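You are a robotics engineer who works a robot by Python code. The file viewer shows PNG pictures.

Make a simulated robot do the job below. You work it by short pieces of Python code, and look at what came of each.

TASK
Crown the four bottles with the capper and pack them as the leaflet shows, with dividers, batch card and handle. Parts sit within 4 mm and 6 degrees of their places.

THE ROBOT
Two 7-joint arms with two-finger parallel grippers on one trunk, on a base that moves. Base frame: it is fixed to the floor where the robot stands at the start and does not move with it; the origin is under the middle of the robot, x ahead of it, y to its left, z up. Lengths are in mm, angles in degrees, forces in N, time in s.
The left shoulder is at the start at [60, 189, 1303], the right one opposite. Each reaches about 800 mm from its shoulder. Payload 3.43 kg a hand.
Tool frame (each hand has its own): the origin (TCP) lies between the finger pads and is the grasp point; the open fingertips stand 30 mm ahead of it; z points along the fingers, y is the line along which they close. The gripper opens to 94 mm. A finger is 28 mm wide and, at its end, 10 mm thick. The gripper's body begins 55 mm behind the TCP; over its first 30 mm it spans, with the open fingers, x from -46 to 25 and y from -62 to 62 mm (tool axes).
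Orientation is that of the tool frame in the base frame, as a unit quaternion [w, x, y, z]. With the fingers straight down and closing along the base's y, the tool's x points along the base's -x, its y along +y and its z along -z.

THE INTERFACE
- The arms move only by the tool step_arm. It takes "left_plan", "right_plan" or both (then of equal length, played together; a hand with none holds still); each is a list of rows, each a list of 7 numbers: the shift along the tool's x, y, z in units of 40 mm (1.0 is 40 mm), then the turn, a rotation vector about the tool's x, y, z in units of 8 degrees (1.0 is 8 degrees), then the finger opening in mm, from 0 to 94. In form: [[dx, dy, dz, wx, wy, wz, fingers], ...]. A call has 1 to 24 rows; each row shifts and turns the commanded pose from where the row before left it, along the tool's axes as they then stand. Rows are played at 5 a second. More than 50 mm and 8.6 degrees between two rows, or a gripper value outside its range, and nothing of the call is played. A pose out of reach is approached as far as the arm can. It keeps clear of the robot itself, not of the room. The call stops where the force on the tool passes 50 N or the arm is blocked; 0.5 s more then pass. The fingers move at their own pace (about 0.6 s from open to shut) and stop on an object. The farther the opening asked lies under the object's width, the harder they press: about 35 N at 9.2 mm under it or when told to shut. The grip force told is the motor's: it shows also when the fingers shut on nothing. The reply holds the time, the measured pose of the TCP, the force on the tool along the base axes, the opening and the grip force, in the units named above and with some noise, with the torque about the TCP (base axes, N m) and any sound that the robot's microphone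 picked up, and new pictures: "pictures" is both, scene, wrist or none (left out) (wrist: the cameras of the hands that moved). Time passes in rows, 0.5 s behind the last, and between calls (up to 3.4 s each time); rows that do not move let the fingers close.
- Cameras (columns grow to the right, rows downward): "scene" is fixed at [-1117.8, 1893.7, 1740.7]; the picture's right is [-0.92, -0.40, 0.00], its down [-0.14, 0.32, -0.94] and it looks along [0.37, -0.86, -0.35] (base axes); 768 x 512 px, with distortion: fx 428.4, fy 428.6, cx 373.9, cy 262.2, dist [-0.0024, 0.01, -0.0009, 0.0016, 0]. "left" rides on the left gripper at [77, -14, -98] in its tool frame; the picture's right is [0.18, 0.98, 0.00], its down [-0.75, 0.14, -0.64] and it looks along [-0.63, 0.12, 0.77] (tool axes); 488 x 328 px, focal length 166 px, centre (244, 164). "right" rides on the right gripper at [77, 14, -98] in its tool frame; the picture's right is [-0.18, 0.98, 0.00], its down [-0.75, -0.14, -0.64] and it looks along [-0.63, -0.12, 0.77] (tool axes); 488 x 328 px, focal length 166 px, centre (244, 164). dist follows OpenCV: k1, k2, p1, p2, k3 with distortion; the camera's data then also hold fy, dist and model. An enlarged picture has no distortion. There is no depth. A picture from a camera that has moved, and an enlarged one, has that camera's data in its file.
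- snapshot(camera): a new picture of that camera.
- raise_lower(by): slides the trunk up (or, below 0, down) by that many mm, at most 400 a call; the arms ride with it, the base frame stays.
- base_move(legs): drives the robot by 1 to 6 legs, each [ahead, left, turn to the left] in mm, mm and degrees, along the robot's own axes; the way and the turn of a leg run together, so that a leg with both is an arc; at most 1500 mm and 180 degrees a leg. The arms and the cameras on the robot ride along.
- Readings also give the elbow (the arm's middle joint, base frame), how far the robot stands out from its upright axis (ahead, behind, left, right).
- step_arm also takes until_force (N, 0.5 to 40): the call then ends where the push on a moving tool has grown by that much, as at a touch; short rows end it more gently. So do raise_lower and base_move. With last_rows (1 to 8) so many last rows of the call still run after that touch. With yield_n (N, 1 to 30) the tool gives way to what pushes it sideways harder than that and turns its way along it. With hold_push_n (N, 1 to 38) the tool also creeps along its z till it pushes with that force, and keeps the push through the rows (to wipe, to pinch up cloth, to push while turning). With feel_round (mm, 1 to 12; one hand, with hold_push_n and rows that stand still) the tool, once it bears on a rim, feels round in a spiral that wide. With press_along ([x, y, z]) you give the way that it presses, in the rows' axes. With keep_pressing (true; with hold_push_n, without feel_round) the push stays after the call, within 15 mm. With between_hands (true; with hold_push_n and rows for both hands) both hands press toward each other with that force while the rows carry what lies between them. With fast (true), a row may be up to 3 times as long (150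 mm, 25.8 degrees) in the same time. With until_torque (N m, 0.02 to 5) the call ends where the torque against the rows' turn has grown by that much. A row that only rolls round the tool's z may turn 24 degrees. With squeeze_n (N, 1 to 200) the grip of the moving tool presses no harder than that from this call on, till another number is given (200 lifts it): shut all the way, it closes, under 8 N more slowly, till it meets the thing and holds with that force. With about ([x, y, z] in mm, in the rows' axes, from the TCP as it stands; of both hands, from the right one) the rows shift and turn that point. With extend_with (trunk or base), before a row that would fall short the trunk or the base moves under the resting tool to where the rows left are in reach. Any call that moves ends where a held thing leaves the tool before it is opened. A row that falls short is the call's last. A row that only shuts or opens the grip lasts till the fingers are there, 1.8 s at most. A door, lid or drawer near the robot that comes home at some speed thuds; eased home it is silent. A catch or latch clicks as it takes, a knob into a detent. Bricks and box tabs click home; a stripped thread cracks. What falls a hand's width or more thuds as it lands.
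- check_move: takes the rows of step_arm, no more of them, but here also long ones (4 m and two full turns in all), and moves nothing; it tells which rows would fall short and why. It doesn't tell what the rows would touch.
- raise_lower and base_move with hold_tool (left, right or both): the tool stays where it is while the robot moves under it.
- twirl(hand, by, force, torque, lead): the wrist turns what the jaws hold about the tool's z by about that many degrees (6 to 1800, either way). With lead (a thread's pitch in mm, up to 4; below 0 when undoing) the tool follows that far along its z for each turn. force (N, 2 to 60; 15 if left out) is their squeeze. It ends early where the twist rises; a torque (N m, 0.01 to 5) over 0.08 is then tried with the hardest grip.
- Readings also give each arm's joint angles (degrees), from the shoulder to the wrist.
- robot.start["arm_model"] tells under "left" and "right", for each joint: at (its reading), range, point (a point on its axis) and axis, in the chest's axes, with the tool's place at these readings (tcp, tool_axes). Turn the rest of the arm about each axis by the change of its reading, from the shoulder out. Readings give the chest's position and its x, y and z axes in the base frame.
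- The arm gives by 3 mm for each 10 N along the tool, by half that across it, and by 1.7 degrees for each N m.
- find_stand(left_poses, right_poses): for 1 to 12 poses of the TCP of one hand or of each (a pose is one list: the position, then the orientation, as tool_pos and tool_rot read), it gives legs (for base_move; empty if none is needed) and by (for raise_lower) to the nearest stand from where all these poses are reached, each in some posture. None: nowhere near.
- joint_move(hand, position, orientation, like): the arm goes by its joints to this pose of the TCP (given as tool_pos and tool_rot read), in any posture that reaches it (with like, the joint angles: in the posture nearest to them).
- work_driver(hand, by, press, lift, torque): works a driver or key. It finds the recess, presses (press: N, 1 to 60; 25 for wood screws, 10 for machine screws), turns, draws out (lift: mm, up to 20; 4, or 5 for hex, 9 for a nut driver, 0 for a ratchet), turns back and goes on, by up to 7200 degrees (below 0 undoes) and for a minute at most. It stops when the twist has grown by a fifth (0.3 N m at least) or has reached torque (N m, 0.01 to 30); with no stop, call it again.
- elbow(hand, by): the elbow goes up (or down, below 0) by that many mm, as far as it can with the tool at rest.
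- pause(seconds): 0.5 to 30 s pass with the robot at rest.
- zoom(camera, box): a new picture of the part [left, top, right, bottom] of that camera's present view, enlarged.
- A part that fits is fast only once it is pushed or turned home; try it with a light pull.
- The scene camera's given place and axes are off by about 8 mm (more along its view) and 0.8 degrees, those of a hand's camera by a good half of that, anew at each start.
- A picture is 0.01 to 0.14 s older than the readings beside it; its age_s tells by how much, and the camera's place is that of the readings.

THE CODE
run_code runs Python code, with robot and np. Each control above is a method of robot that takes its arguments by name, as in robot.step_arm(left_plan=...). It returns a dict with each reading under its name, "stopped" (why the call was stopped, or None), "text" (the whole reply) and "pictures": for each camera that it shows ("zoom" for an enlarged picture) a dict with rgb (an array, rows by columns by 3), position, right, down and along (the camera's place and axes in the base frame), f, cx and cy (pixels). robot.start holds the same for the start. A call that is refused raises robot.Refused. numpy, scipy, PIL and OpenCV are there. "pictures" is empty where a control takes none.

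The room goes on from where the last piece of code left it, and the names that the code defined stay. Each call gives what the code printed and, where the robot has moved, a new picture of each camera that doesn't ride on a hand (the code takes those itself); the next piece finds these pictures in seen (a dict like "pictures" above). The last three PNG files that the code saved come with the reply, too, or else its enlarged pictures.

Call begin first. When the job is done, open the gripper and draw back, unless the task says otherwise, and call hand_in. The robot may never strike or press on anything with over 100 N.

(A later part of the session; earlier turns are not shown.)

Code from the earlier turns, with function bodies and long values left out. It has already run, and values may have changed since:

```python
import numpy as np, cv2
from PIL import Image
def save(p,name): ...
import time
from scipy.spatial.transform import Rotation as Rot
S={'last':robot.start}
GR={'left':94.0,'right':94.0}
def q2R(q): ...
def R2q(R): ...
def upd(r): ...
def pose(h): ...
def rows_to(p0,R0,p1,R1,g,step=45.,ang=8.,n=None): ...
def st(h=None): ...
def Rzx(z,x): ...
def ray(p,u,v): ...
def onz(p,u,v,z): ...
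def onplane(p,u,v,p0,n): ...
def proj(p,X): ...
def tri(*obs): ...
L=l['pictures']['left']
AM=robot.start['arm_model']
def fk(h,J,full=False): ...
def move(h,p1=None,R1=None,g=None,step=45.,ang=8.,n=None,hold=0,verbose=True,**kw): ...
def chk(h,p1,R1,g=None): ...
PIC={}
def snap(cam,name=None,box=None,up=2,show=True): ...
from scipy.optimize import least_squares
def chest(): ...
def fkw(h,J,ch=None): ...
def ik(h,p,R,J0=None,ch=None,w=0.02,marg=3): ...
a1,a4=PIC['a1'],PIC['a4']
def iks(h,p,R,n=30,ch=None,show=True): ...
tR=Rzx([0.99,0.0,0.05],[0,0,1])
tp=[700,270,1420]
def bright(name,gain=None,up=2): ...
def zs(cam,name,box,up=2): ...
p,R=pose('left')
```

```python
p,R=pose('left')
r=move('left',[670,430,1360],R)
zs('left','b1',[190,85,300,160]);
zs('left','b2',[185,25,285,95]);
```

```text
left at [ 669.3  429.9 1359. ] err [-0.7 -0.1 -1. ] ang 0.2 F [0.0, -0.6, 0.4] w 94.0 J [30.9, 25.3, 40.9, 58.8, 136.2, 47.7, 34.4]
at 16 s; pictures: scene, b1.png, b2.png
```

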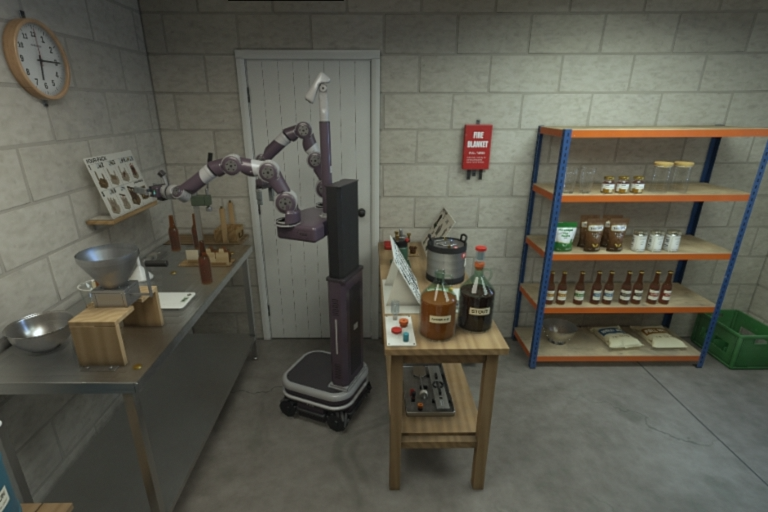

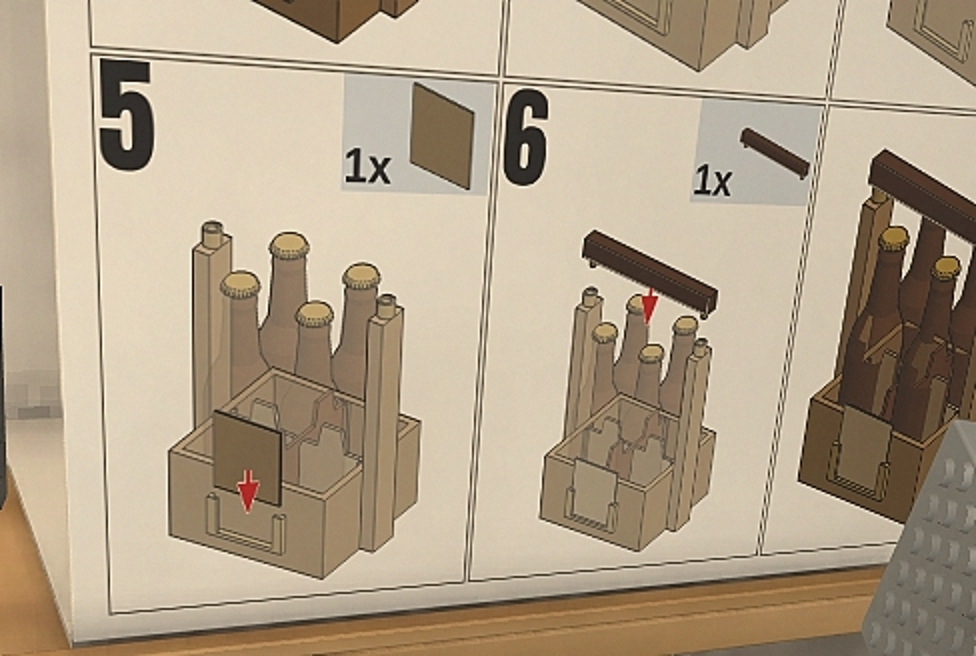

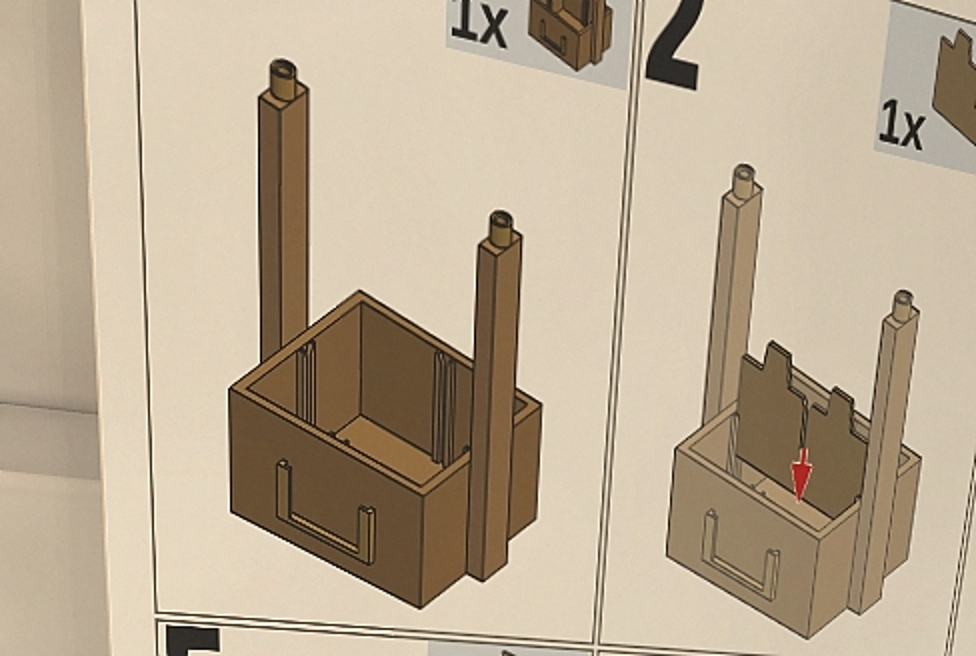

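```python
a5,a6=PIC['a5'],PIC['a6']
print('col top',tri((a1,332,23),(a4,315,86),(a6,403,180)))
print('ram top',tri((a1,357.5,36.5),(a4,336,96),(a6,452,206),(a5,391,222)))
print('grip bottom',tri((a4,381,53),(a5,465,184)))
print('bell',tri((a1,327,80),(a4,315,131),(a6,402,241)))
TH=np.radians(24.6)
def setB(th):
    global TH,U,V,RB
    TH=th;U=np.array([np.cos(TH),np.sin(TH),0]);V=np.array([-np.sin(TH),np.cos(TH),0]);RB=np.column_stack([U,V,[0,0,1]])
setB(TH)
def W(u,v,z): return RB@np.array([u,v,z],float)
def B(p): return RB.T@np.array(p,float)
tR=Rzx(W(0.8,0,-0.6),[0,0,1]); tp=W(600,300,1280)
chk('left',tp,tR)
zs('scene','b1',[100,330,190,390]);
```

```text
col top (array([ 853.85,  -13.15, 1257.89]), [1.3, 3.0, 2.8])
ram top (array([ 780.99,  -44.39, 1267.72]), [1.5, 4.1, 1.9, 1.6])
grip bottom (array([ 786.15,  -94.22, 1374.35]), [1.4, 1.4])
bell (array([ 776.02,  -39.53, 1149.51]), [3.9, 2.5, 1.4])
every row is in reach
at 16 s; pictures: scene, b1.png
```

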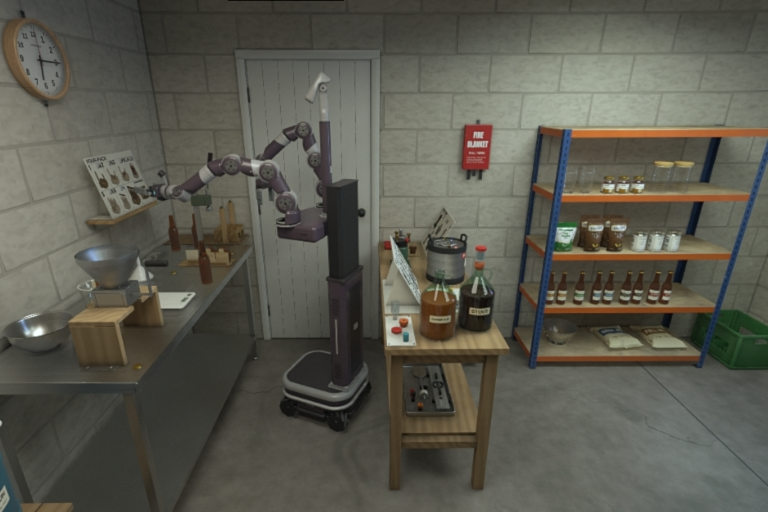

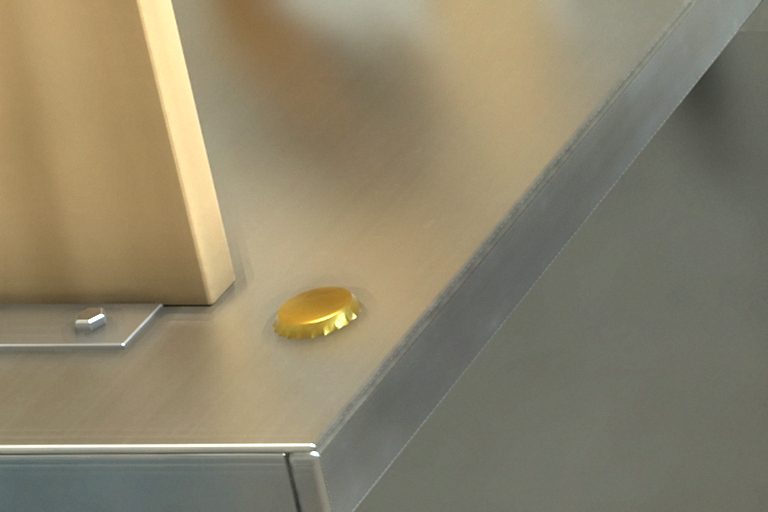

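```python
r=move('left',tp,tR)
snap('left','s1',show=False);bright('s1')
tR=Rzx(W(0.6,0.35,-0.7),W(1,0.3,0)); tp=W(560,420,1260)
chk('left',tp,tR)
```

```text
left at [ 421.7  518.9 1280.5] err [ 1.04 -3.64  0.5 ] ang 0.5 F [-0.3, -0.2, 0.1] w 94.0 J [50.8, 0.2, 34.6, 100.2, 104.4, 21.2, 58.6]
every row is in reach
at 18 s; pictures: scene, s1.png
```

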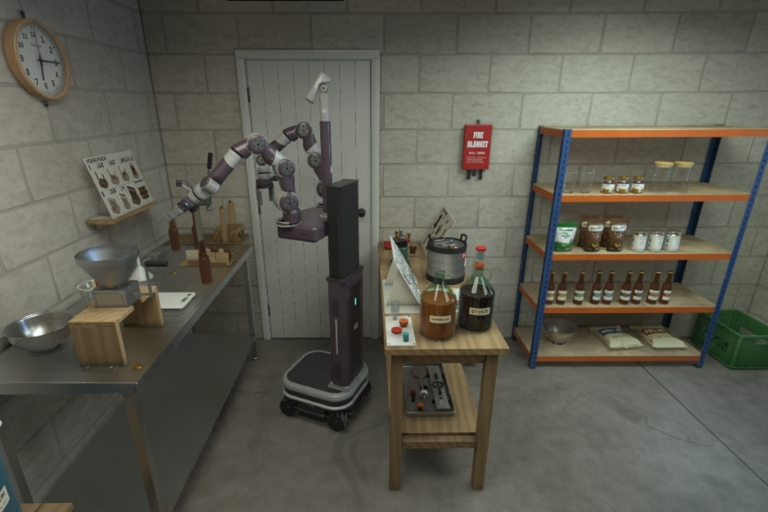

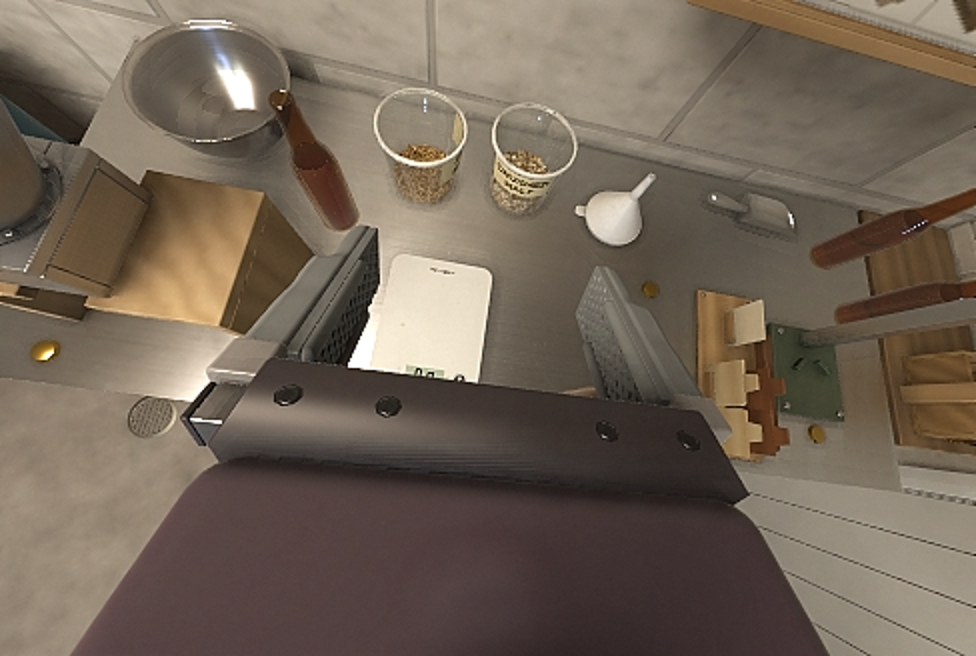

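```python
s1=PIC['s1']
print('crown mid',tri((a1,214.2,137.8),(s1,325,144.5),(a4,210.3,182.5)))
print('rack corner',tri((a1,232.5,127),(s1,349,144.5),(a4,229,171.5)))
def ortho(p,u0,u1,v0,v1,z,s=1.0,grid=50,name=None,gain=None):
    # image: columns -> -v, rows -> -u
    w=int((v1-v0)*s);h=int((u1-u0)*s)
    vv,uu=np.meshgrid(v1-(np.arange(w)+.5)/s,u1-(np.arange(h)+.5)/s)
    X=uu[...,None]*U+vv[...,None]*V+np.array([0,0,z])
    px=proj(p,X).astype(np.float32)
    dep=(X-p['position'])@p['along']; px[dep<=1]=-10
    a=p['rgb'].astype(np.float32)
    if gain is None: gain=235/np.percentile(a,99)
    im=cv2.remap(np.clip(a*gain,0,255).astype(np.uint8),px[...,0]+PO,px[...,1]+PO,cv2.INTER_CUBIC)
    im=np.ascontiguousarray(im)
    if grid:
        ov=im.copy()
        for u in np.arange(np.ceil(u0/grid)*grid,u1,grid):
            y=int((u1-u)*s);cv2.line(ov,(0,y),(w,y),(0,255,255),1);cv2.putText(im,'%d'%u,(2,y-2),0,0.4,(255,255,0),1);cv2.putText(ov,'%d'%u,(2,y-2),0,0.4,(255,255,0),1)
        for v in np.arange(np.ceil(v0/grid)*grid,v1,grid):
            x=int((v1-v)*s);cv2.line(ov,(x,0),(x,h),(0,255,255),1);cv2.putText(im,'%d'%v,(x+2,12),0,0.4,(255,255,0),1);cv2.putText(ov,'%d'%v,(x+2,12),0,0.4,(255,255,0),1)
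        im=cv2.addWeighted(im,0.7,ov,0.3,0)
    if name: Image.fromarray(im).save(name+'.png')
    return im
PO=-0.5
ortho(s1,400,1250,-950,1150,850,0.6,100,'o1');
ortho(a1,400,1250,-950,1150,850,0.6,100,'o2');
```

```text
crown mid (array([776.61, 290.08, 849.87]), [2.0, 0.7, 1.4])
rack corner (array([828.97, 208.86, 857.52]), [1.8, 0.8, 1.5])
at 18 s; pictures: o1.png, o2.png
```

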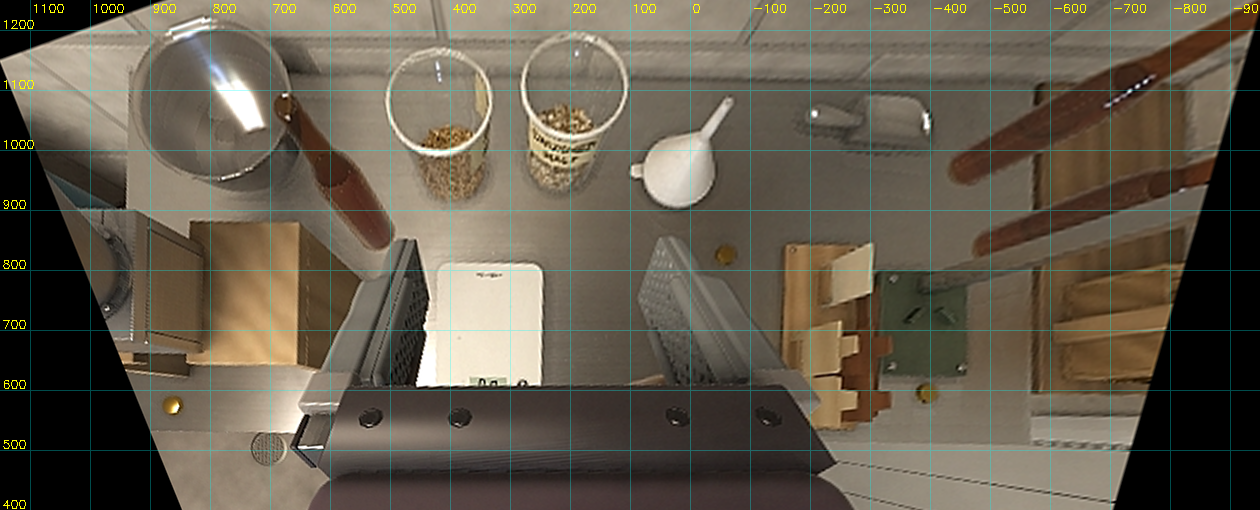

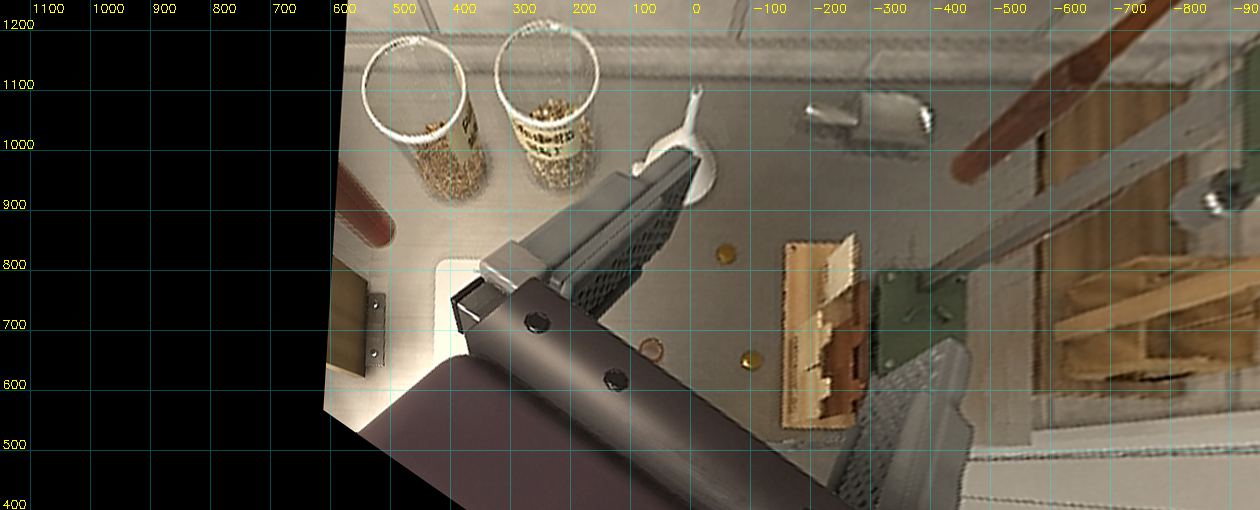

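```python
sc=seen['scene']
zs('scene','b1',[250,330,400,440]);
print('wall floor pts',[B(onz(sc,u,v,0)) for u,v in [(262,339),(380,338),(500,337)]])
print('back table legs',[B(onz(sc,u,v,0)) for u,v in [(395,490),(478,490)]])
print('back table top',[B(onz(sc,u,v,800)) for u,v in [(385,348),(508,348),(381,243)]])
print('bench legs',[B(onz(sc,u,v,0)) for u,v in [(254,359),(160,511)]])
print('base wheels',[B(onz(sc,u,v,0)) for u,v in [(288,416),(338,431),(368,392)]])
print('base front',[onz(L,u,v,200) for u,v in [(150,5),(165,18),(200,25),(222,22),(227,5)]])
st()
```

```text
wall floor pts [array([ 595.69, -763.28,    0.  ]), array([-331.19, -762.57,    0.  ]), array([-1279.75,  -760.49,     0.  ])]
back table legs [array([-357.04,  650.16,    0.  ]), array([-754.27,  656.68,    0.  ])]
back table top [array([-301.64,  672.59,  800.  ]), array([-803.27,  681.75,  800.  ]), array([-333.  , -717.75,  800.  ])]
bench legs [array([ 590.58, -483.67,    0.  ]), array([718.79, 742.86,   0.  ])]
base wheels [array([242.87, 123.39,   0.  ]), array([-60.73, 252.08,   0.  ]), array([-232.53,  -92.88,    0.  ])]
base front [array([ 194.25, -169.56,  200.  ]), array([ 231.12, -101.89,  200.  ]), array([226.28,  76.21, 200.  ]), array([193.14, 189.02, 200.  ]), array([124.4 , 207.13, 200.  ])]
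left p [ 421.7  518.9 1280.5] z [ 0.73  0.34 -0.6 ] x [0.54 0.25 0.8 ] F [-0.3 -0.2  0.1] T [ 0.02  0.02 -0.01] w 94.0 gf 0.1 
   J [50.8, 0.2, 34.6, 100.2, 104.4, 21.2, 58.6] elb [137.3, 280.0, 1571.5]
right p [ 348.3  -30.4 1253.2] z [-0. -0. -1.] x [-1.  0.  0.] F [ 0.   0.7 -0.2] T [ 0.   -0.02 -0.03] w 93.9 gf 0.1 
   J [-28.6, 16.3, -9.1, 123.0, 0.0, 49.9, 28.6] elb [146.4, -140.4, 1606.7]
at 18 s; pictures: b1.png
```

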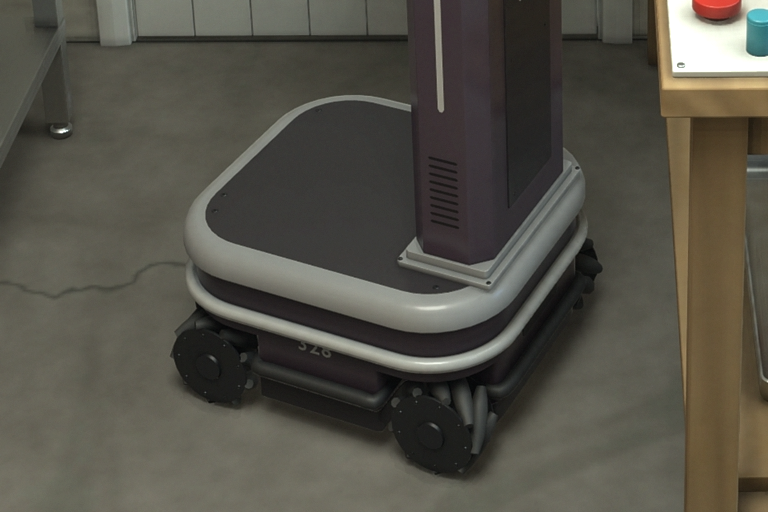

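```python
r=move('left',[400,230,1290],Rzx([0.6,0,-0.8],[1,0,0]))
def basepose():
    x,y,h=S['last']['robot x, y, heading']; return np.array([x,y,0.]),h
def base_to(u,v,hd=None,**kw):
    # straight leg(s): first turn, then shift
    p,h=basepose(); hd=np.degrees(TH) if hd is None else hd
    legs=[]
    if abs(hd-h)>0.7: legs.append([0,0,float(hd-h)]); h=hd
    d=W(u,v,0)-p; c,s=np.cos(np.radians(h)),np.sin(np.radians(h))
    if np.linalg.norm(d)>3: legs.append([float(c*d[0]+s*d[1]),float(-s*d[0]+c*d[1]),0])
    r=upd(robot.base_move(legs=legs,**kw))
    p,h=basepose(); print('base',B(p),h,r['stopped']); return r
r=base_to(100,100); print(r['text'])
snap('left','s2',show=False);bright('s2')
```

```text
left at [ 399.8  236.2 1288.8] err [-0.2  6.2 -1.2] ang 0.1 F [0.1, 0.9, 0.3] w 94.0 J [12.1, -1.9, -6.4, 143.8, 41.2, 10.8, 129.6]
base [100.23  95.22   0.  ] 24.4 None
time: 23.1
left_tool_pos: [317.3, 508.1, 1289.4]
left_tool_rot: [-0.066, 0.927, 0.201, 0.309]
left_force: [0.4, 0.4, -0.3]
left_torque: [-0.01, -0.03, -0.02]
left_gripper_width: 94.0
left_grasp_force: 0.1
left_joint angles: [12.1, -1.9, -6.4, 143.7, 41.6, 11.2, 129.2]
left_elbow: [34.6, 327.9, 1622.6]
right_tool_pos: [381.4, 244.9, 1253.7]
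right_tool_rot: [-0.001, -0.212, 0.977, 0.0]
right_force: [0.0, 0.5, -0.6]
right_torque: [0.05, 0.03, -0.01]
right_gripper_width: 93.9
right_grasp_force: 0.1
right_joint angles: [-28.7, 16.3, -9.1, 123.0, 0.0, 49.9, 28.7]
right_elbow: [245.7, 65.0, 1606.3]
trunk travel left (down, up): [-874.0, 116.0]
robot x, y, heading: [51.5, 128.3, 24.4]
stands out: [429.0, 247.0, 297.0, 277.0]
chest position: [52.6, 130.2, 1301.9]
chest axes: [[0.9099, 0.4149, -0.0007], [-0.4149, 0.9099, -0.0005], [0.0004, 0.0008, 1.0]]
at 23 s; pictures: scene, s2.png
```

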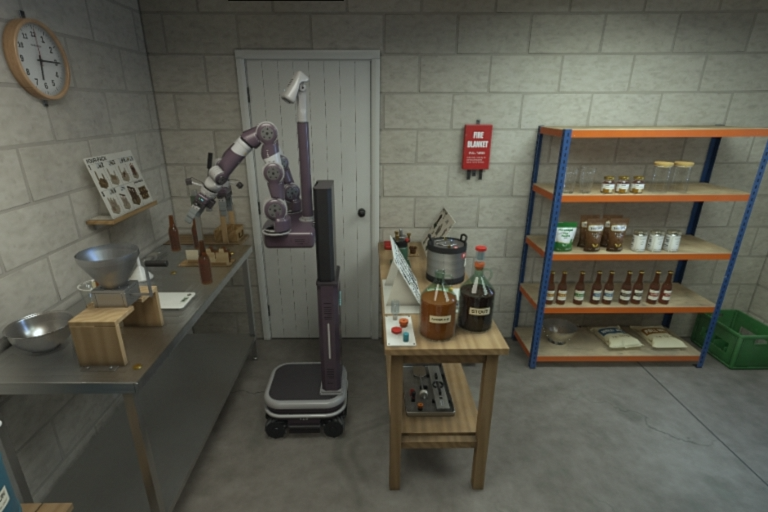

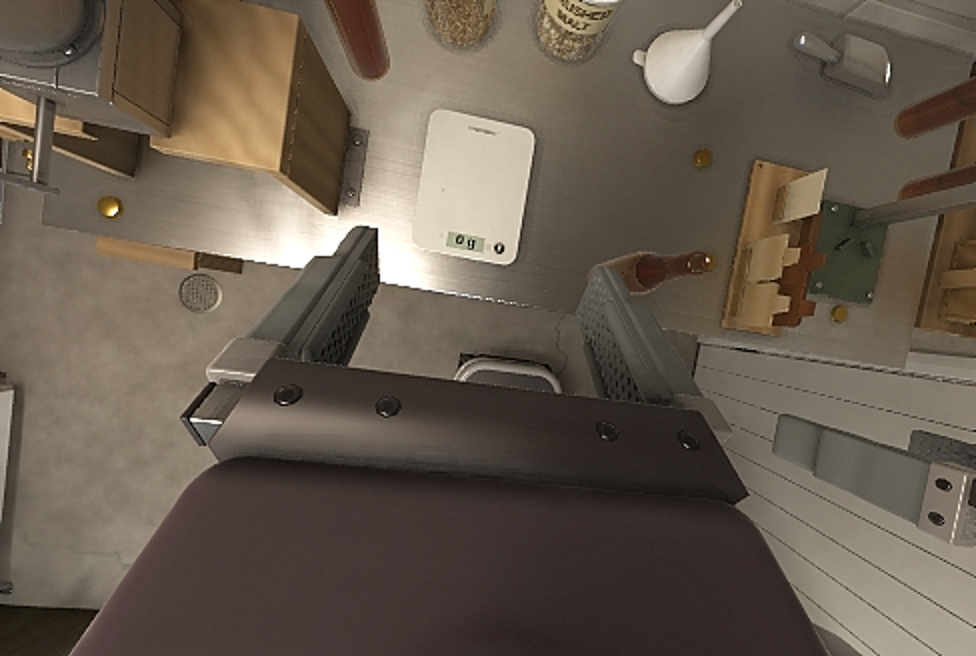

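```python
s2=PIC['s2']
print('crank',B(tri((s2,17,93),(sc,142.5,263))[0]))
print('bottleA top',B(tri((s2,350,131),(a1,203.5,183))[0]), 'bottle B top',B(tri((s1,140.5,50),(L,394,228))[0]))
print('button',tri((s2,249.5,124),(s1,230,190)), 'logo',tri((s2,241,65),(s1,221,135)))
# obstacles in bench coordinates: boxes (u0,u1,v0,v1,z0,z1)
OB={'bench':(520,1150,-570,940,0,850),'side':(585,1150,-840,-570,0,865),'wallR':(-2000,1200,-1000,-835,0,2500),'wallF':(1150,1300,-1000,2000,0,2500),
'mill':(620,920,505,950,850,1060),'hopper':(620,900,640,920,1000,1300),'crank':(480,640,660,800,1030,1310),'cups':(900,1080,120,480,850,1030),'funnel':(900,1020,-40,90,850,1000),
'shelf':(1035,1160,-410,130,1130,1470),'capcol':(750,795,-390,-345,850,1262),'caphead':(660,800,-420,-330,1135,1272),'lever':(640,720,-430,-395,1220,1485),
'capbase':(620,800,-460,-310,850,872),'rack':(540,845,-300,-155,850,970),'carrier':(620,790,-780,-590,850,960),'post1':(685,725,-605,-575,850,1150),'post2':(685,725,-790,-760,850,1150),
'bA':(565,630,70,135,850,1085),'bB':(832,897,488,552,850,1085),'bC':(938,1002,-492,-428,850,1085),'bD':(813,877,-527,-463,850,1085),'scale':(600,815,240,425,850,872)}
def hand_pts(h,w):
    s=-1 if h=='left' else 1; P=[]
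    for sy in (-1,1):
        for z,t in ((26,5),(10,6),(-10,8),(-30,10),(-50,11)):
            for x in (-9,9): P.append((x,sy*(w/2+t),z,max(t,5)))
    for y in (-48,-24,0,24,48):
        for x in (-31,-10,10): P.append((x,y,-70,16))
    for y in (-25,25):
        for z in (-105,):
            for x in (-20,0): P.append((x,y,z,34))
    P+= [(0,0,-140,48),(0,0,-175,48),(0,0,-205,52),(82,14*s,-106,24),(55,10*s,-125,14)]
    return np.array(P,float)
def sdf(Pb,skip=()):
    best=np.full(len(Pb),1e9);nm=np.array(['']*len(Pb),dtype=object)
    for k,b in OB.items():
        if k in skip: continue
        lo=np.array(b[0::2]);hi=np.array(b[1::2]);q=np.maximum(lo-Pb,Pb-hi)
        d=np.linalg.norm(np.maximum(q,0),axis=1)+np.minimum(q.max(1),0)
        m=d<best;best[m]=d[m];nm[m]=k
    return best,nm
def clear(h,p,R,w=None,J=None,skip=()):
    H=hand_pts(h,GR[h] if w is None else w);P=H[:,:3]@R.T+p;rad=H[:,3]
    if J is not None:
        pts=fkw(h,J)[2]; ex=[pts[3]+(pts[5]-pts[3])*t for t in np.linspace(0,1,6)]+[pts[2],pts[1]]
        P=np.vstack([P,ex]);rad=np.r_[rad,[58]*len(ex)]
    d,nm=sdf(P@RB,skip);d=d-rad;i=d.argmin();return round(float(d[i]),1),nm[i],i
def path_ok(h,p1,R1,p0=None,R0=None,J0=None,skip=(),n=10,w=None):
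    if p0 is None:p0,R0=pose(h)
    J=S['last'][h+'_joint angles'] if J0 is None else J0
    rv=Rot.from_matrix(R0.T@R1).as_rotvec();worst=(1e9,'',0);em=0;am=0
    for t in np.linspace(0,1,n+1)[1:]:
        p=p0+(np.array(p1)-p0)*t;R=R0@Rot.from_rotvec(rv*t).as_matrix()
        J,e,ea=ik(h,p,R,J,marg=1);em=max(em,e);am=max(am,ea)
        c=clear(h,p,R,w,J,skip)
        if c[0]<worst[0]:worst=c
    return worst,round(em,1),round(am,1),np.round(J)
CAM0={'left':np.array([77,-14,-98.]),'right':np.array([77,14,-98.])}
def look_pose(h,T,d,D,xdir,off=14):
    d=np.array(d,float);d/=np.linalg.norm(d)
    Rv=Rzx(d,xdir)
    s=1 if h=='left' else -1
    vt=np.array([-np.sin(np.radians(off)),0.05*s,np.cos(np.radians(off))]);vt/=np.linalg.norm(vt)
    R=Rv@Rzx(vt,[1,0,0]).T
    return np.array(T)-d*D-R@CAM0[h],R
z=robot.zoom(camera='left',box=[190,45,290,140])['pictures']['zoom']
ortho(z,580,830,220,450,868,3,50,'o1');
```

```text
crank [ 579.44  654.96 1156.29]
bottleA top [ 586.38   91.48 1089.23] bottle B top [ 857.25  521.12 1082.08]
button (array([433.9 , 506.32, 887.58]), [0.8, 0.8]) logo (array([565.75, 624.48, 894.82]), [1.4, 1.4])
at 23 s; pictures: o1.png
```

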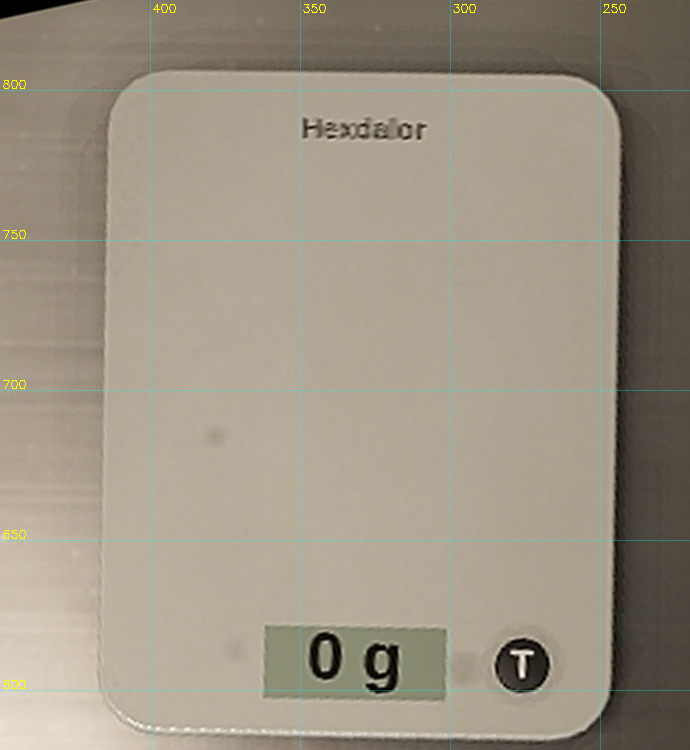

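```python
p,R=pose('right'); r=move('right',W(400,-150,1240),R)
T0=W(690,320,875)
def gen_views(h,T0,n=400,seed=0,Ds=(280,400),tilt=38,roll=70,base_yaw=0):
    rng=np.random.default_rng(seed);out=[]
    for i in range(n):
        a=np.radians(rng.uniform(0,tilt));b=rng.uniform(0,2*np.pi)
        d=W(np.sin(a)*np.cos(b),np.sin(a)*np.sin(b),-np.cos(a));y=np.radians(rng.uniform(-roll,roll)+base_yaw)
        p,R=look_pose(h,T0,d,rng.uniform(*Ds),W(np.cos(y),np.sin(y),0),off=rng.uniform(14,22))
        if clear(h,p,R)[0]<45: continue
        J,e,ea=ik(h,p,R,marg=8)
        if e<0.5 and ea<0.2 and clear(h,p,R,J=J)[0]>45: out.append((p,R,J))
    return out
t=time.time();VW=gen_views('left',T0,120);print(len(VW),time.time()-t)
for p,R,J in VW[:40]: print(np.round(B(p)),np.round(B(R[:,2]),2),np.round(B(R[:,0]),2),np.round(J))
```

```text
right at [ 422.1   29.8 1242.5] err [-4.04 -0.33  2.5 ] ang 0.3 F [0.9, 0.4, 0.0] w 93.9 J [13.0, 1.6, -4.7, 139.7, 0.2, 43.4, -13.2]
46 9.088257312774658
[ 674.  280. 1037.] [ 0.16  0.12 -0.98] [ 0.44 -0.9  -0.04] [ -3.  61.  -4.  86. -16.  29. 132.]
[ 632.  324. 1070.] [ 0.36 -0.   -0.93] [0.92 0.13 0.36] [  6.  49.  -4. 111.  35.   4. 147.]
[ 653.  292. 1114.] [ 0.29  0.19 -0.94] [0.86 0.38 0.34] [ -4.  48.  -7. 103. 147. -23.  57.]
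[ 622.  280. 1109.] [ 0.31  0.32 -0.9 ] [0.26 0.88 0.4 ] [-10.  45.  -4. 110. 121. -25. 134.]
[ 637.  294. 1106.] [ 0.28  0.04 -0.96] [ 0.52 -0.85  0.12] [  0.  44.  -1. 105.  -8.  17. 129.]
[ 549.  364. 1113.] [ 0.64 -0.14 -0.76] [ 0.76 -0.02  0.65] [ 23. -10.  74.  90. 110.  24.  48.]
[ 527.  380. 1076.] [ 0.64 -0.44 -0.63] [-0.02 -0.83  0.56] [ 39.  48.   6. 127. -73. -51. 136.]
[ 651.  199. 1123.] [ 0.21  0.51 -0.84] [0.71 0.51 0.48] [-23.  56.  -8.  88. 137. -53.  92.]
[ 601.  281. 1012.] [ 0.6   0.29 -0.74] [0.59 0.47 0.66] [-11.  16.  79.  65.  58. -28. 164.]
[ 581.  397. 1111.] [ 0.44 -0.33 -0.83] [ 0.33 -0.8   0.49] [29. 28. 26. 99. 71. 32. 25.]
[ 627.  360. 1044.] [ 0.37 -0.23 -0.9 ] [ 0.71 -0.56  0.43] [18. 41. 24. 90. 67. 21. 62.]
[ 619.  366. 1144.] [ 0.37 -0.1  -0.92] [0.88 0.37 0.31] [ 15.  38.  -3. 111.  38.  18. 151.]
[ 659.  354. 1117.] [ 0.18 -0.21 -0.96] [ 0.5  -0.82  0.27] [14. 52. -6. 90. 23. 38. 90.]
[ 545.  396. 1095.] [ 0.57 -0.32 -0.76] [ 0.37 -0.73  0.58] [34.  9. 59. 89. 88. 35. 10.]
[ 676.  228. 1130.] [ 0.13  0.46 -0.88] [0.62 0.65 0.44] [-17.  59.  -9.  80. 145. -56.  88.]
[ 613.  330. 1044.] [ 0.55 -0.12 -0.83] [ 0.73 -0.41  0.54] [12.  4. 87. 55. 83. 13. 63.]
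[ 695.  265. 1102.] [ 0.04  0.36 -0.93] [0.54 0.78 0.33] [-10.  66. -10.  71. 154. -57.  82.]
[ 563.  283. 1124.] [ 0.54  0.26 -0.8 ] [0.55 0.6  0.57] [-10.   6.  48. 105.  66. -23. 164.]
[ 583.  370. 1066.] [ 0.54 -0.36 -0.76] [ 0.26 -0.79  0.56] [27. 19. 57. 82. 90. 34.  6.]
[ 603.  363. 1130.] [ 0.51 -0.13 -0.85] [0.86 0.03 0.51] [18. 13. 43. 94. 79. 17. 88.]
[ 596.  277. 1013.] [ 0.61  0.12 -0.78] [ 0.39 -0.9   0.17] [ -5.  49.  15. 116.  16. -39. 106.]
[ 642.  294. 1090.] [ 0.33  0.25 -0.91] [0.65 0.64 0.41] [ -5.  49.  -6. 108. 122. -19. 104.]
[ 711.  221. 1114.] [-0.04  0.51 -0.86] [0.4  0.8  0.45] [-17.  81. -12.  42. 151. -83.  91.]
[ 615.  394. 1100.] [ 0.4  -0.44 -0.8 ] [ 0.4  -0.71  0.58] [28. 45.  7. 98. 65. 40. 38.]
[ 597.  290. 1071.] [ 0.51  0.14 -0.85] [ 0.86 -0.12  0.5 ] [ -3.  38.  12. 118.  28. -21. 150.]
[ 680.  273. 1089.] [ 0.15  0.3  -0.94] [0.8  0.53 0.29] [ -8.  60.  -8.  85. 151. -41.  64.]
[ 656.  347. 1057.] [ 0.32 -0.21 -0.92] [ 0.81 -0.45  0.38] [14. 53.  2. 95. 49. 22. 92.]
[ 660.  294. 1115.] [ 0.25  0.2  -0.95] [0.82 0.48 0.32] [ -4.  49.  -7.  99. 152. -27.  59.]
[ 657.  295. 1081.] [ 0.36  0.17 -0.92] [0.91 0.15 0.38] [ -3.  52.  -8. 106. 128. -14.  62.]
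[ 651.  349. 1157.] [ 0.21 -0.14 -0.97] [ 0.71 -0.66  0.25] [ 12.  45.  -7.  95.  18.  37. 112.]
[ 559.  280. 1059.] [ 0.66  0.13 -0.74] [ 0.7  -0.49  0.53] [ -7.  36.  22. 125.  17. -45. 143.]
[ 679.  279. 1054.] [ 0.13  0.36 -0.92] [0.43 0.82 0.38] [ -9.  65.  -7.  82. 146. -42.  98.]
[ 659.  378. 1084.] [ 0.2  -0.33 -0.92] [ 0.51 -0.77  0.39] [20. 58. -5. 86. 35. 42. 77.]
[ 638.  362. 1032.] [ 0.31 -0.26 -0.91] [ 0.48 -0.79  0.39] [18. 51. 12. 90. 58. 24. 52.]
[ 604.  372. 1060.] [ 0.5  -0.17 -0.85] [0.76 0.55 0.34] [ 20.  25.  44.  89. 100.  20.  95.]
[ 594.  346. 1030.] [ 0.65 -0.16 -0.74] [ 0.72 -0.17  0.67] [ 18.  19.  64.  82. 136.  31.  16.]
[ 535.  303. 1058.] [ 0.74 -0.07 -0.67] [ 0.39 -0.76  0.52] [  9.  36.  29. 128. -12. -61. 130.]
[ 628.  262. 1083.] [ 0.39  0.11 -0.91] [ 0.55 -0.82  0.14] [ -6.  49.  -9. 116.  96.  -9.  34.]
[ 618.  293. 1054.] [ 0.36  0.14 -0.92] [0.92 0.1  0.38] [ -3.  51.  -5. 115.  78.  -9. 110.]
[ 668.  257. 1104.] [ 0.24  0.29 -0.93] [0.96 0.05 0.27] [-11.  54.  -7.  95. 143. -34.  46.]
at 25 s; pictures: scene
```

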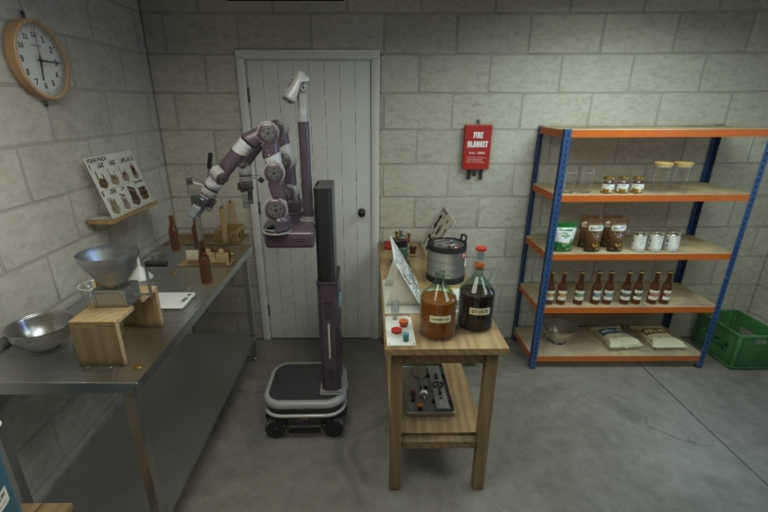

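```python
def reach(h,p1,R1):
    p0,R0=pose(h); rows=rows_to(p0,R0,p1,R1,GR[h],n=12)
    t=robot.check_move(**{h+'_plan':rows})['text']; return t.startswith('every row'),t
FE={'logo':W(785,328,872),'txt':W(610,332,872),'btn':W(608,276,872)}
def zoom_at(cam,X,half=40,ref=None):
    if ref is None: ref=robot.snapshot(camera=cam)['pictures'][cam]
    c=proj(ref,X); H,Wd=ref['rgb'].shape[:2]; hw=half; hh=half*H/Wd
    x0=float(np.clip(c[0]-hw,0,Wd-2*hw));y0=float(np.clip(c[1]-hh,0,H-2*hh))
    return robot.zoom(camera=cam,box=[int(x0),int(y0),int(x0+2*hw),int(y0+2*hh)])['pictures']['zoom']
def meanpose(h,n=3):
    ps=[];qs=[]
    for i in range(n):
        upd(robot.pause(seconds=0.5));p,R=pose(h);ps.append(p);qs.append(R)
    return np.mean(ps,0),Rot.from_matrix(np.array(qs)).mean().as_matrix(),np.std(ps,0)
CAL={'left':[],'right':[]}
def cal_run(h,VW,N):
    used=[c['R'] for c in CAL[h]];left=list(range(len(VW)))
    for k in range(N):
        p0,R0=pose(h)
        def score(i):
            R=VW[i][1]
            return min([Rot.from_matrix(R.T@Q).magnitude() for Q in used+[R0]])-0.25*Rot.from_matrix(R.T@R0).magnitude()
        for i in sorted(left,key=score,reverse=True):
            p,R,J=VW[i]
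            if Rot.from_matrix(R.T@R0).magnitude()>1.5: continue
            if not reach(h,p,R)[0]: continue
            if path_ok(h,p,R,n=6)[0][0]<35: continue
            break
        else: print('none');break
        left.remove(i);r=move(h,p,R,step=35,ang=7)
        if r['stopped']: break
        pm,Rm,sd=meanpose(h);used.append(Rm)
        full=robot.snapshot(camera=h)['pictures'][h]
        CAL[h].append(dict(p=pm,R=Rm,J=S['last'][h+'_joint angles'],full=full,z={n:zoom_at(h,X,40,full) for n,X in FE.items()}))
        print('   settled',pm-p,sd)
cal_run('left',VW,12)
```

```text
left at [ 321.8  568.1 1075.7] err [ 1.02  2.95 -0.48] ang 0.4 F [0.5, -1.5, -0.1] w 94.0 J [38.9, 14.4, 62.3, 89.4, 95.0, 48.8, -25.9]
   settled [0.16 2.28 0.32] [0.33 0.19 0.28]
left at [ 442.1  525.6 1052.9] err [ 2.16  1.87 -1.27] ang 0.3 F [0.0, 0.5, 0.2] w 94.0 J [-2.9, 8.3, 81.0, 50.2, 153.4, -21.4, 33.2]
   settled [ 2.06  1.77 -1.17] [0. 0. 0.]
left at [ 447.6  509.8 1109.5] err [-1.09 -4.    0.09] ang 0.4 F [-1.0, -0.5, 0.3] w 94.0 J [-10.1, 2.4, 83.8, 42.6, 145.6, -40.9, 105.8]
   settled [-0.75 -4.2   0.22] [0.05 0.   0.05]
left at [ 510.7  454.4 1122.7] err [ 1.57  2.04 -0.64] ang 0.4 F [0.7, -0.2, 0.6] w 94.0 J [-22.6, 29.6, 59.6, 32.6, 142.3, -64.4, 80.9]
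   settled [ 1.27  2.34 -0.54] [0. 0. 0.]
left at [ 417.   586.9 1043.1] err [-3.22 -1.21 -0.99] ang 0.2 F [0.2, 0.0, 0.4] w 94.0 J [17.8, 56.8, -8.4, 110.1, 78.5, 19.8, 49.8]
   settled [-2.89 -1.31 -0.79] [0.09 0.08 0.  ]
left at [ 495.8  536.1 1036.1] err [ 0.12  0.78 -0.5 ] ang 0.5 F [-0.1, 0.5, 0.0] w 94.0 J [-3.3, 66.0, -14.1, 91.9, -16.4, 28.2, 133.5]
   settled [-0.31  1.04 -0.53] [0.09 0.05 0.05]
STOPPED stopped in row 7 (left hand): the arm was blocked; the commanded pose is now the measured one
left at [ 388.5  514.6 1056.7] err [28.36 16.11 -1.22] ang 9.5 F [-0.7, 0.2, -0.5] w 94.0 J [9.3, 63.9, -27.4, 147.9, -17.3, -43.5, 133.4]
at 53 s; pictures: scene, 112_zoom.png, 113_zoom.png, 114_zoom.png
```

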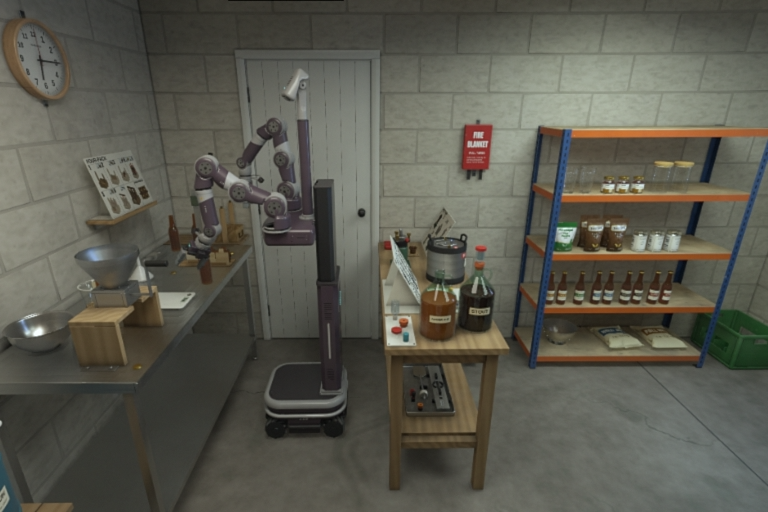

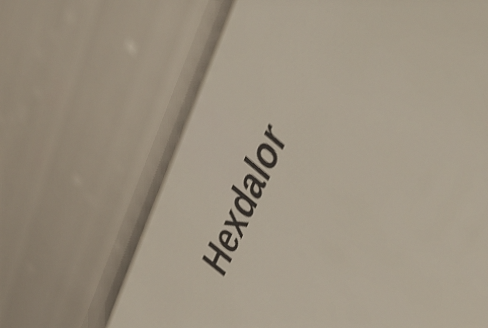

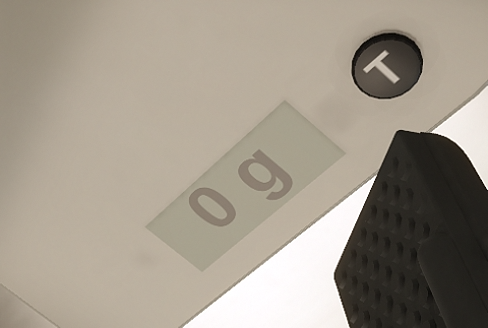

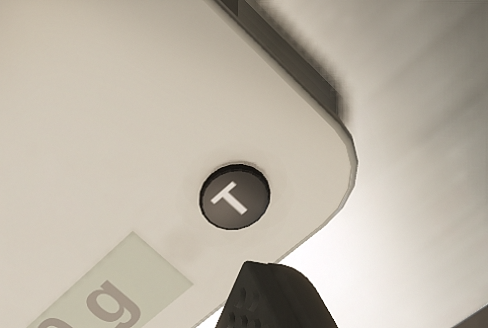

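```python
p,R=pose('left')
r=move('left',p+W(50,20,50),Rzx(W(0.35,0,-0.93),R[:,0]))
r=upd(robot.elbow(hand='left',by=-40)); print(r['text'])
```

```text
left at [ 414.2  541.6 1093.2] err [-11.44 -12.   -13.5 ] ang 4.4 F [0.4, 0.3, -0.1] w 94.0 J [6.7, 52.2, -23.3, 131.1, -41.7, -6.1, 161.5]
time: 54.9
left_tool_pos: [414.2, 541.6, 1093.2]
left_tool_rot: [-0.128, 0.944, -0.251, 0.173]
left_force: [0.3, 0.1, 0.3]
left_torque: [-0.02, 0.03, -0.02]
left_gripper_width: 94.0
left_grasp_force: 0.0
left_joint angles: [6.7, 52.2, -23.3, 131.1, -41.7, -6.1, 161.5]
left_elbow: [228.3, 444.0, 1524.1]
left hand out of reach, approached as far as the arm can: row 1
right_tool_pos: [422.0, 30.6, 1242.1]
right_tool_rot: [0.0, -0.213, 0.977, 0.0]
right_force: [0.2, -0.8, 0.4]
right_torque: [-0.01, 0.01, -0.02]
right_gripper_width: 93.9
right_grasp_force: 0.1
right_joint angles: [12.9, 3.5, -8.0, 141.8, -0.1, 42.7, -12.9]
right_elbow: [215.4, -13.6, 1622.9]
trunk travel left (down, up): [-875.0, 115.0]
robot x, y, heading: [51.4, 128.1, 24.4]
stands out: [565.0, 247.0, 281.0, 305.0]
chest position: [52.5, 129.1, 1303.1]
chest axes: [[0.9099, 0.4149, -0.0013], [-0.4149, 0.9099, -0.0001], [0.0012, 0.0006, 1.0]]
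stops so far: 1
at 55 s; pictures: scene
```

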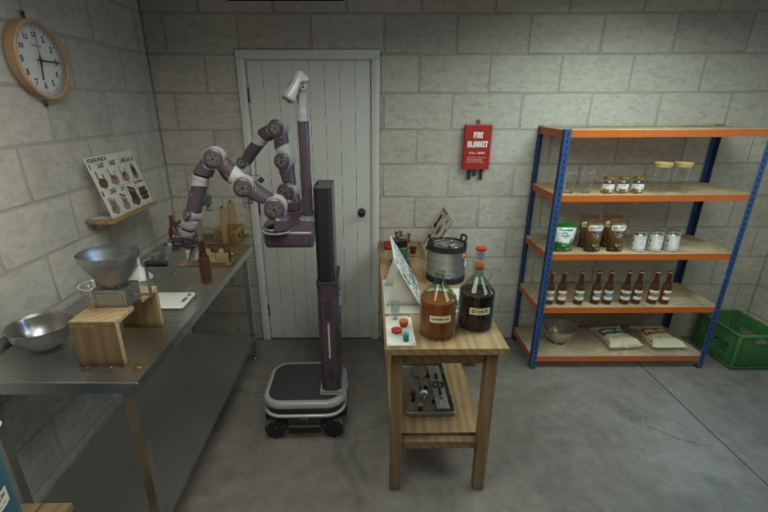

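```python
def gray(im): 
    return cv2.cvtColor(im,cv2.COLOR_RGB2GRAY).astype(np.float32)
def rect(p,Xb,hu,hv,s=5):
    return gray(ortho(p,Xb[0]-hu,Xb[0]+hu,Xb[1]-hv,Xb[1]+hv,Xb[2],s,0,gain=1.0))
TS={'logo':(7,24),'txt':(11,19),'btn':(6.5,6.5)}
FZ={'logo':872.,'txt':872.,'btn':875.}
def camfix(p,c,x,h):
    # c: tool pose dict ; x: mount correction (tool axes) [dt(3), rotvec(3)]
    R=c['R'];dR=R@Rot.from_rotvec(x[3:6]).as_matrix()@R.T
    q=dict(p);q['position']=np.array(p['position'])+R@x[:3]
    for k in ('right','down','along'): q[k]=dR@np.array(p[k])
    return q
def match_all(h,x,FX,tmpl=None,refi=1):
    obs=[];T={} if tmpl is None else tmpl
    for n in FE:
        Xb=B(FX[n]);hu,hv=TS[n]
        if n not in T:
            c=CAL[h][refi];T[n]=rect(camfix(c['z'][n],c,x,h),Xb,hu,hv)
        for i,c in enumerate(CAL[h]):
            q=camfix(c['z'][n],c,x,h);m=16
            im=rect(q,Xb,hu+m,hv+m);res=cv2.matchTemplate(im,T[n],cv2.TM_CCOEFF_NORMED)
            _,mx,_,(cx,cy)=cv2.minMaxLoc(res)
            if mx<0.7 or not(0<cx<res.shape[1]-1 and 0<cy<res.shape[0]-1): print('skip',n,i,round(mx,2));continue
            dx=0.5*(res[cy,cx-1]-res[cy,cx+1])/(res[cy,cx-1]-2*mx+res[cy,cx+1]);dy=0.5*(res[cy-1,cx]-res[cy+1,cx])/(res[cy-1,cx]-2*mx+res[cy+1,cx])
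            X=W(Xb[0]+m-(cy+dy)/5,Xb[1]+m-(cx+dx)/5,Xb[2]);obs.append((n,i,proj(q,X),mx))
    return obs,T
def solve_cal(h,obs,x0,FX):
    names=list(FE)
    def f(y):
        out=[]
        for n,i,px,mx in obs:
            c=CAL[h][i];q=camfix(c['z'][n],c,y[:6],h);X=y[6+3*names.index(n):9+3*names.index(n)]
            out+=list((proj(q,X)-px)/q['f']*((X-q['position'])@q['along']))
        return np.r_[out,y[:3]*0.02,y[3:6]*10]
    s=least_squares(f,np.r_[x0,np.concatenate([FX[n] for n in names])],x_scale=np.r_[[1]*3,[.003]*3,[1]*9])
    res=s.fun[:-6];cov=np.linalg.inv(s.jac.T@s.jac)*res.var()
    print('rms',res.std().round(3),'dt',s.x[:3],'drot',np.degrees(s.x[3:6]),'sd',np.sqrt(np.diag(cov))[:3],np.degrees(np.sqrt(np.diag(cov))[3:6]))
    return s.x[:6],{n:s.x[6+3*k:9+3*k] for k,n in enumerate(names)},res
x=np.zeros(6);FX=dict(FE)
for it in range(3):
    obs,TM=match_all('left',x,FX);x,FX,res=solve_cal('left',obs,x,FX)
print({n:B(X) for n,X in FX.items()});print([(n,i,round(m,2)) for n,i,_,m in obs]);print(res.reshape(-1,2).T)
c=CAL['left'][0];print(c['R'].T@(c['full']['position']-c['p']),c['R'].T@c['full']['along'],c['R'].T@c['full']['right'])
```

```text
rms 0.384 dt [1.02 3.18 2.38] drot [ 0.6  -0.38 -0.39] sd [0.99 1.25 2.07] [0.34 0.17 0.49]
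rms 0.38 dt [0.96 3.24 2.5 ] drot [ 0.61 -0.37 -0.4 ] sd [0.97 1.24 2.04] [0.33 0.16 0.49]
rms 0.38 dt [0.96 3.25 2.47] drot [ 0.61 -0.37 -0.4 ] sd [0.97 1.24 2.04] [0.33 0.16 0.49]
{'logo': array([782.62, 327.37, 877.97]), 'txt': array([610.81, 329.74, 877.27]), 'btn': array([609.73, 274.6 , 879.44])}
[('logo', 0, 0.95), ('logo', 1, 1.0), ('logo', 2, 0.97), ('logo', 3, 0.98), ('logo', 4, 0.97), ('logo', 5, 0.98), ('txt', 0, 0.94), ('txt', 1, 1.0), ('txt', 2, 0.95), ('txt', 3, 0.94), ('txt', 4, 0.95), ('txt', 5, 0.93), ('btn', 0, 0.86), ('btn', 1, 1.0), ('btn', 2, 0.97), ('btn', 3, 0.91), ('btn', 4, 0.97), ('btn', 5, 0.89)]
[[ 0.32  0.27 -0.14 -0.56  0.39 -0.91  0.14  0.03  0.36 -0.2   0.43 -0.58  0.17  0.21  0.46 -0.36  0.58 -0.61]
 [-0.17 -0.53 -0.43  0.55  0.37 -0.22  0.05  0.07 -0.02  0.01  0.51 -0.34  0.18  0.18 -0.16 -0.07  0.47 -0.43]]
[ 76.74 -13.79 -98.59] [-0.63  0.12  0.77] [ 0.18  0.98 -0.  ]
at 55 s; pictures: none, as the robot has not moved
```

```python
def ikp(h,p,R,J0,j3=30,ch=None,marg=4):
    J0=np.array(J0,float);J0[2]=j3
    lo=np.array([a for a,b in AM[h]['range']])+marg;hi=np.array([b for a,b in AM[h]['range']])-marg
    J0=np.clip(J0,lo+.1,hi-.1);w=np.array([.001,.001,.05,.001,.001,.001,.001])
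    def f(J):
        P,A,_=fkw(h,J,ch)
        return np.r_[P-p,Rot.from_matrix(A.T@R).as_rotvec()*300,w*(J-J0)]
    s=least_squares(f,J0,bounds=(lo,hi),max_nfev=100)
    return s.x,round(np.linalg.norm(s.fun[:3]),1),round(np.degrees(np.linalg.norm(s.fun[3:6])/300),1)
def jpath(h,J1,skip=(),J0=None):
    J0=np.array(S['last'][h+'_joint angles']) if J0 is None else np.array(J0);worst=(1e9,);zs_=[]
    for t in np.linspace(0,1,25):
        J=J0+(J1-J0)*t;P,A,_=fkw(h,J);c=clear(h,P,A,J=J,skip=skip);zs_.append(B(P))
        if c[0]<worst[0]:worst=c
    zs_=np.array(zs_);return worst,np.round(zs_.min(0)),np.round(zs_.max(0))
def jmove(h,p,R,like,minclear=30,skip=(),j3=None):
    J,e,ea=ikp(h,p,R,like,like[2] if j3 is None else j3);c=jpath(h,J,skip);print('plan',np.round(J),e,ea,c)
    if e>1 or ea>0.5 or c[0][0]<minclear: print('NOT MOVED');return None
    r=upd(robot.joint_move(hand=h,position=[float(a) for a in p],orientation=R2q(R),like=[float(a) for a in J]))
    pp,RR=pose(h);print(h,'at',B(pp),'err',pp-p,'J',r[h+'_joint angles'],r['stopped']);return r
r=jmove('left',W(600,330,1140),Rzx(W(0.45,0,-0.89),W(1,-0.3,0)),[5,20,30,100,20,10,140])
zs('left','b1',[140,100,222,155]);
zs('left','b2',[265,120,347,175]);
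```

```text
plan [  8.  16.  30. 103.  46.   5. 109.] 0.0 0.0 ((123.0, 'mill', np.int64(0)), array([ 600.,  320., 1094.]), array([ 608.,  340., 1140.]))
left at [ 600.4   330.57 1141.  ] err [0.13 0.68 1.  ] J [7.8, 44.7, -27.6, 135.0, 69.9, 3.7, 84.7] None
at 57 s; pictures: scene, b1.png, b2.png
```

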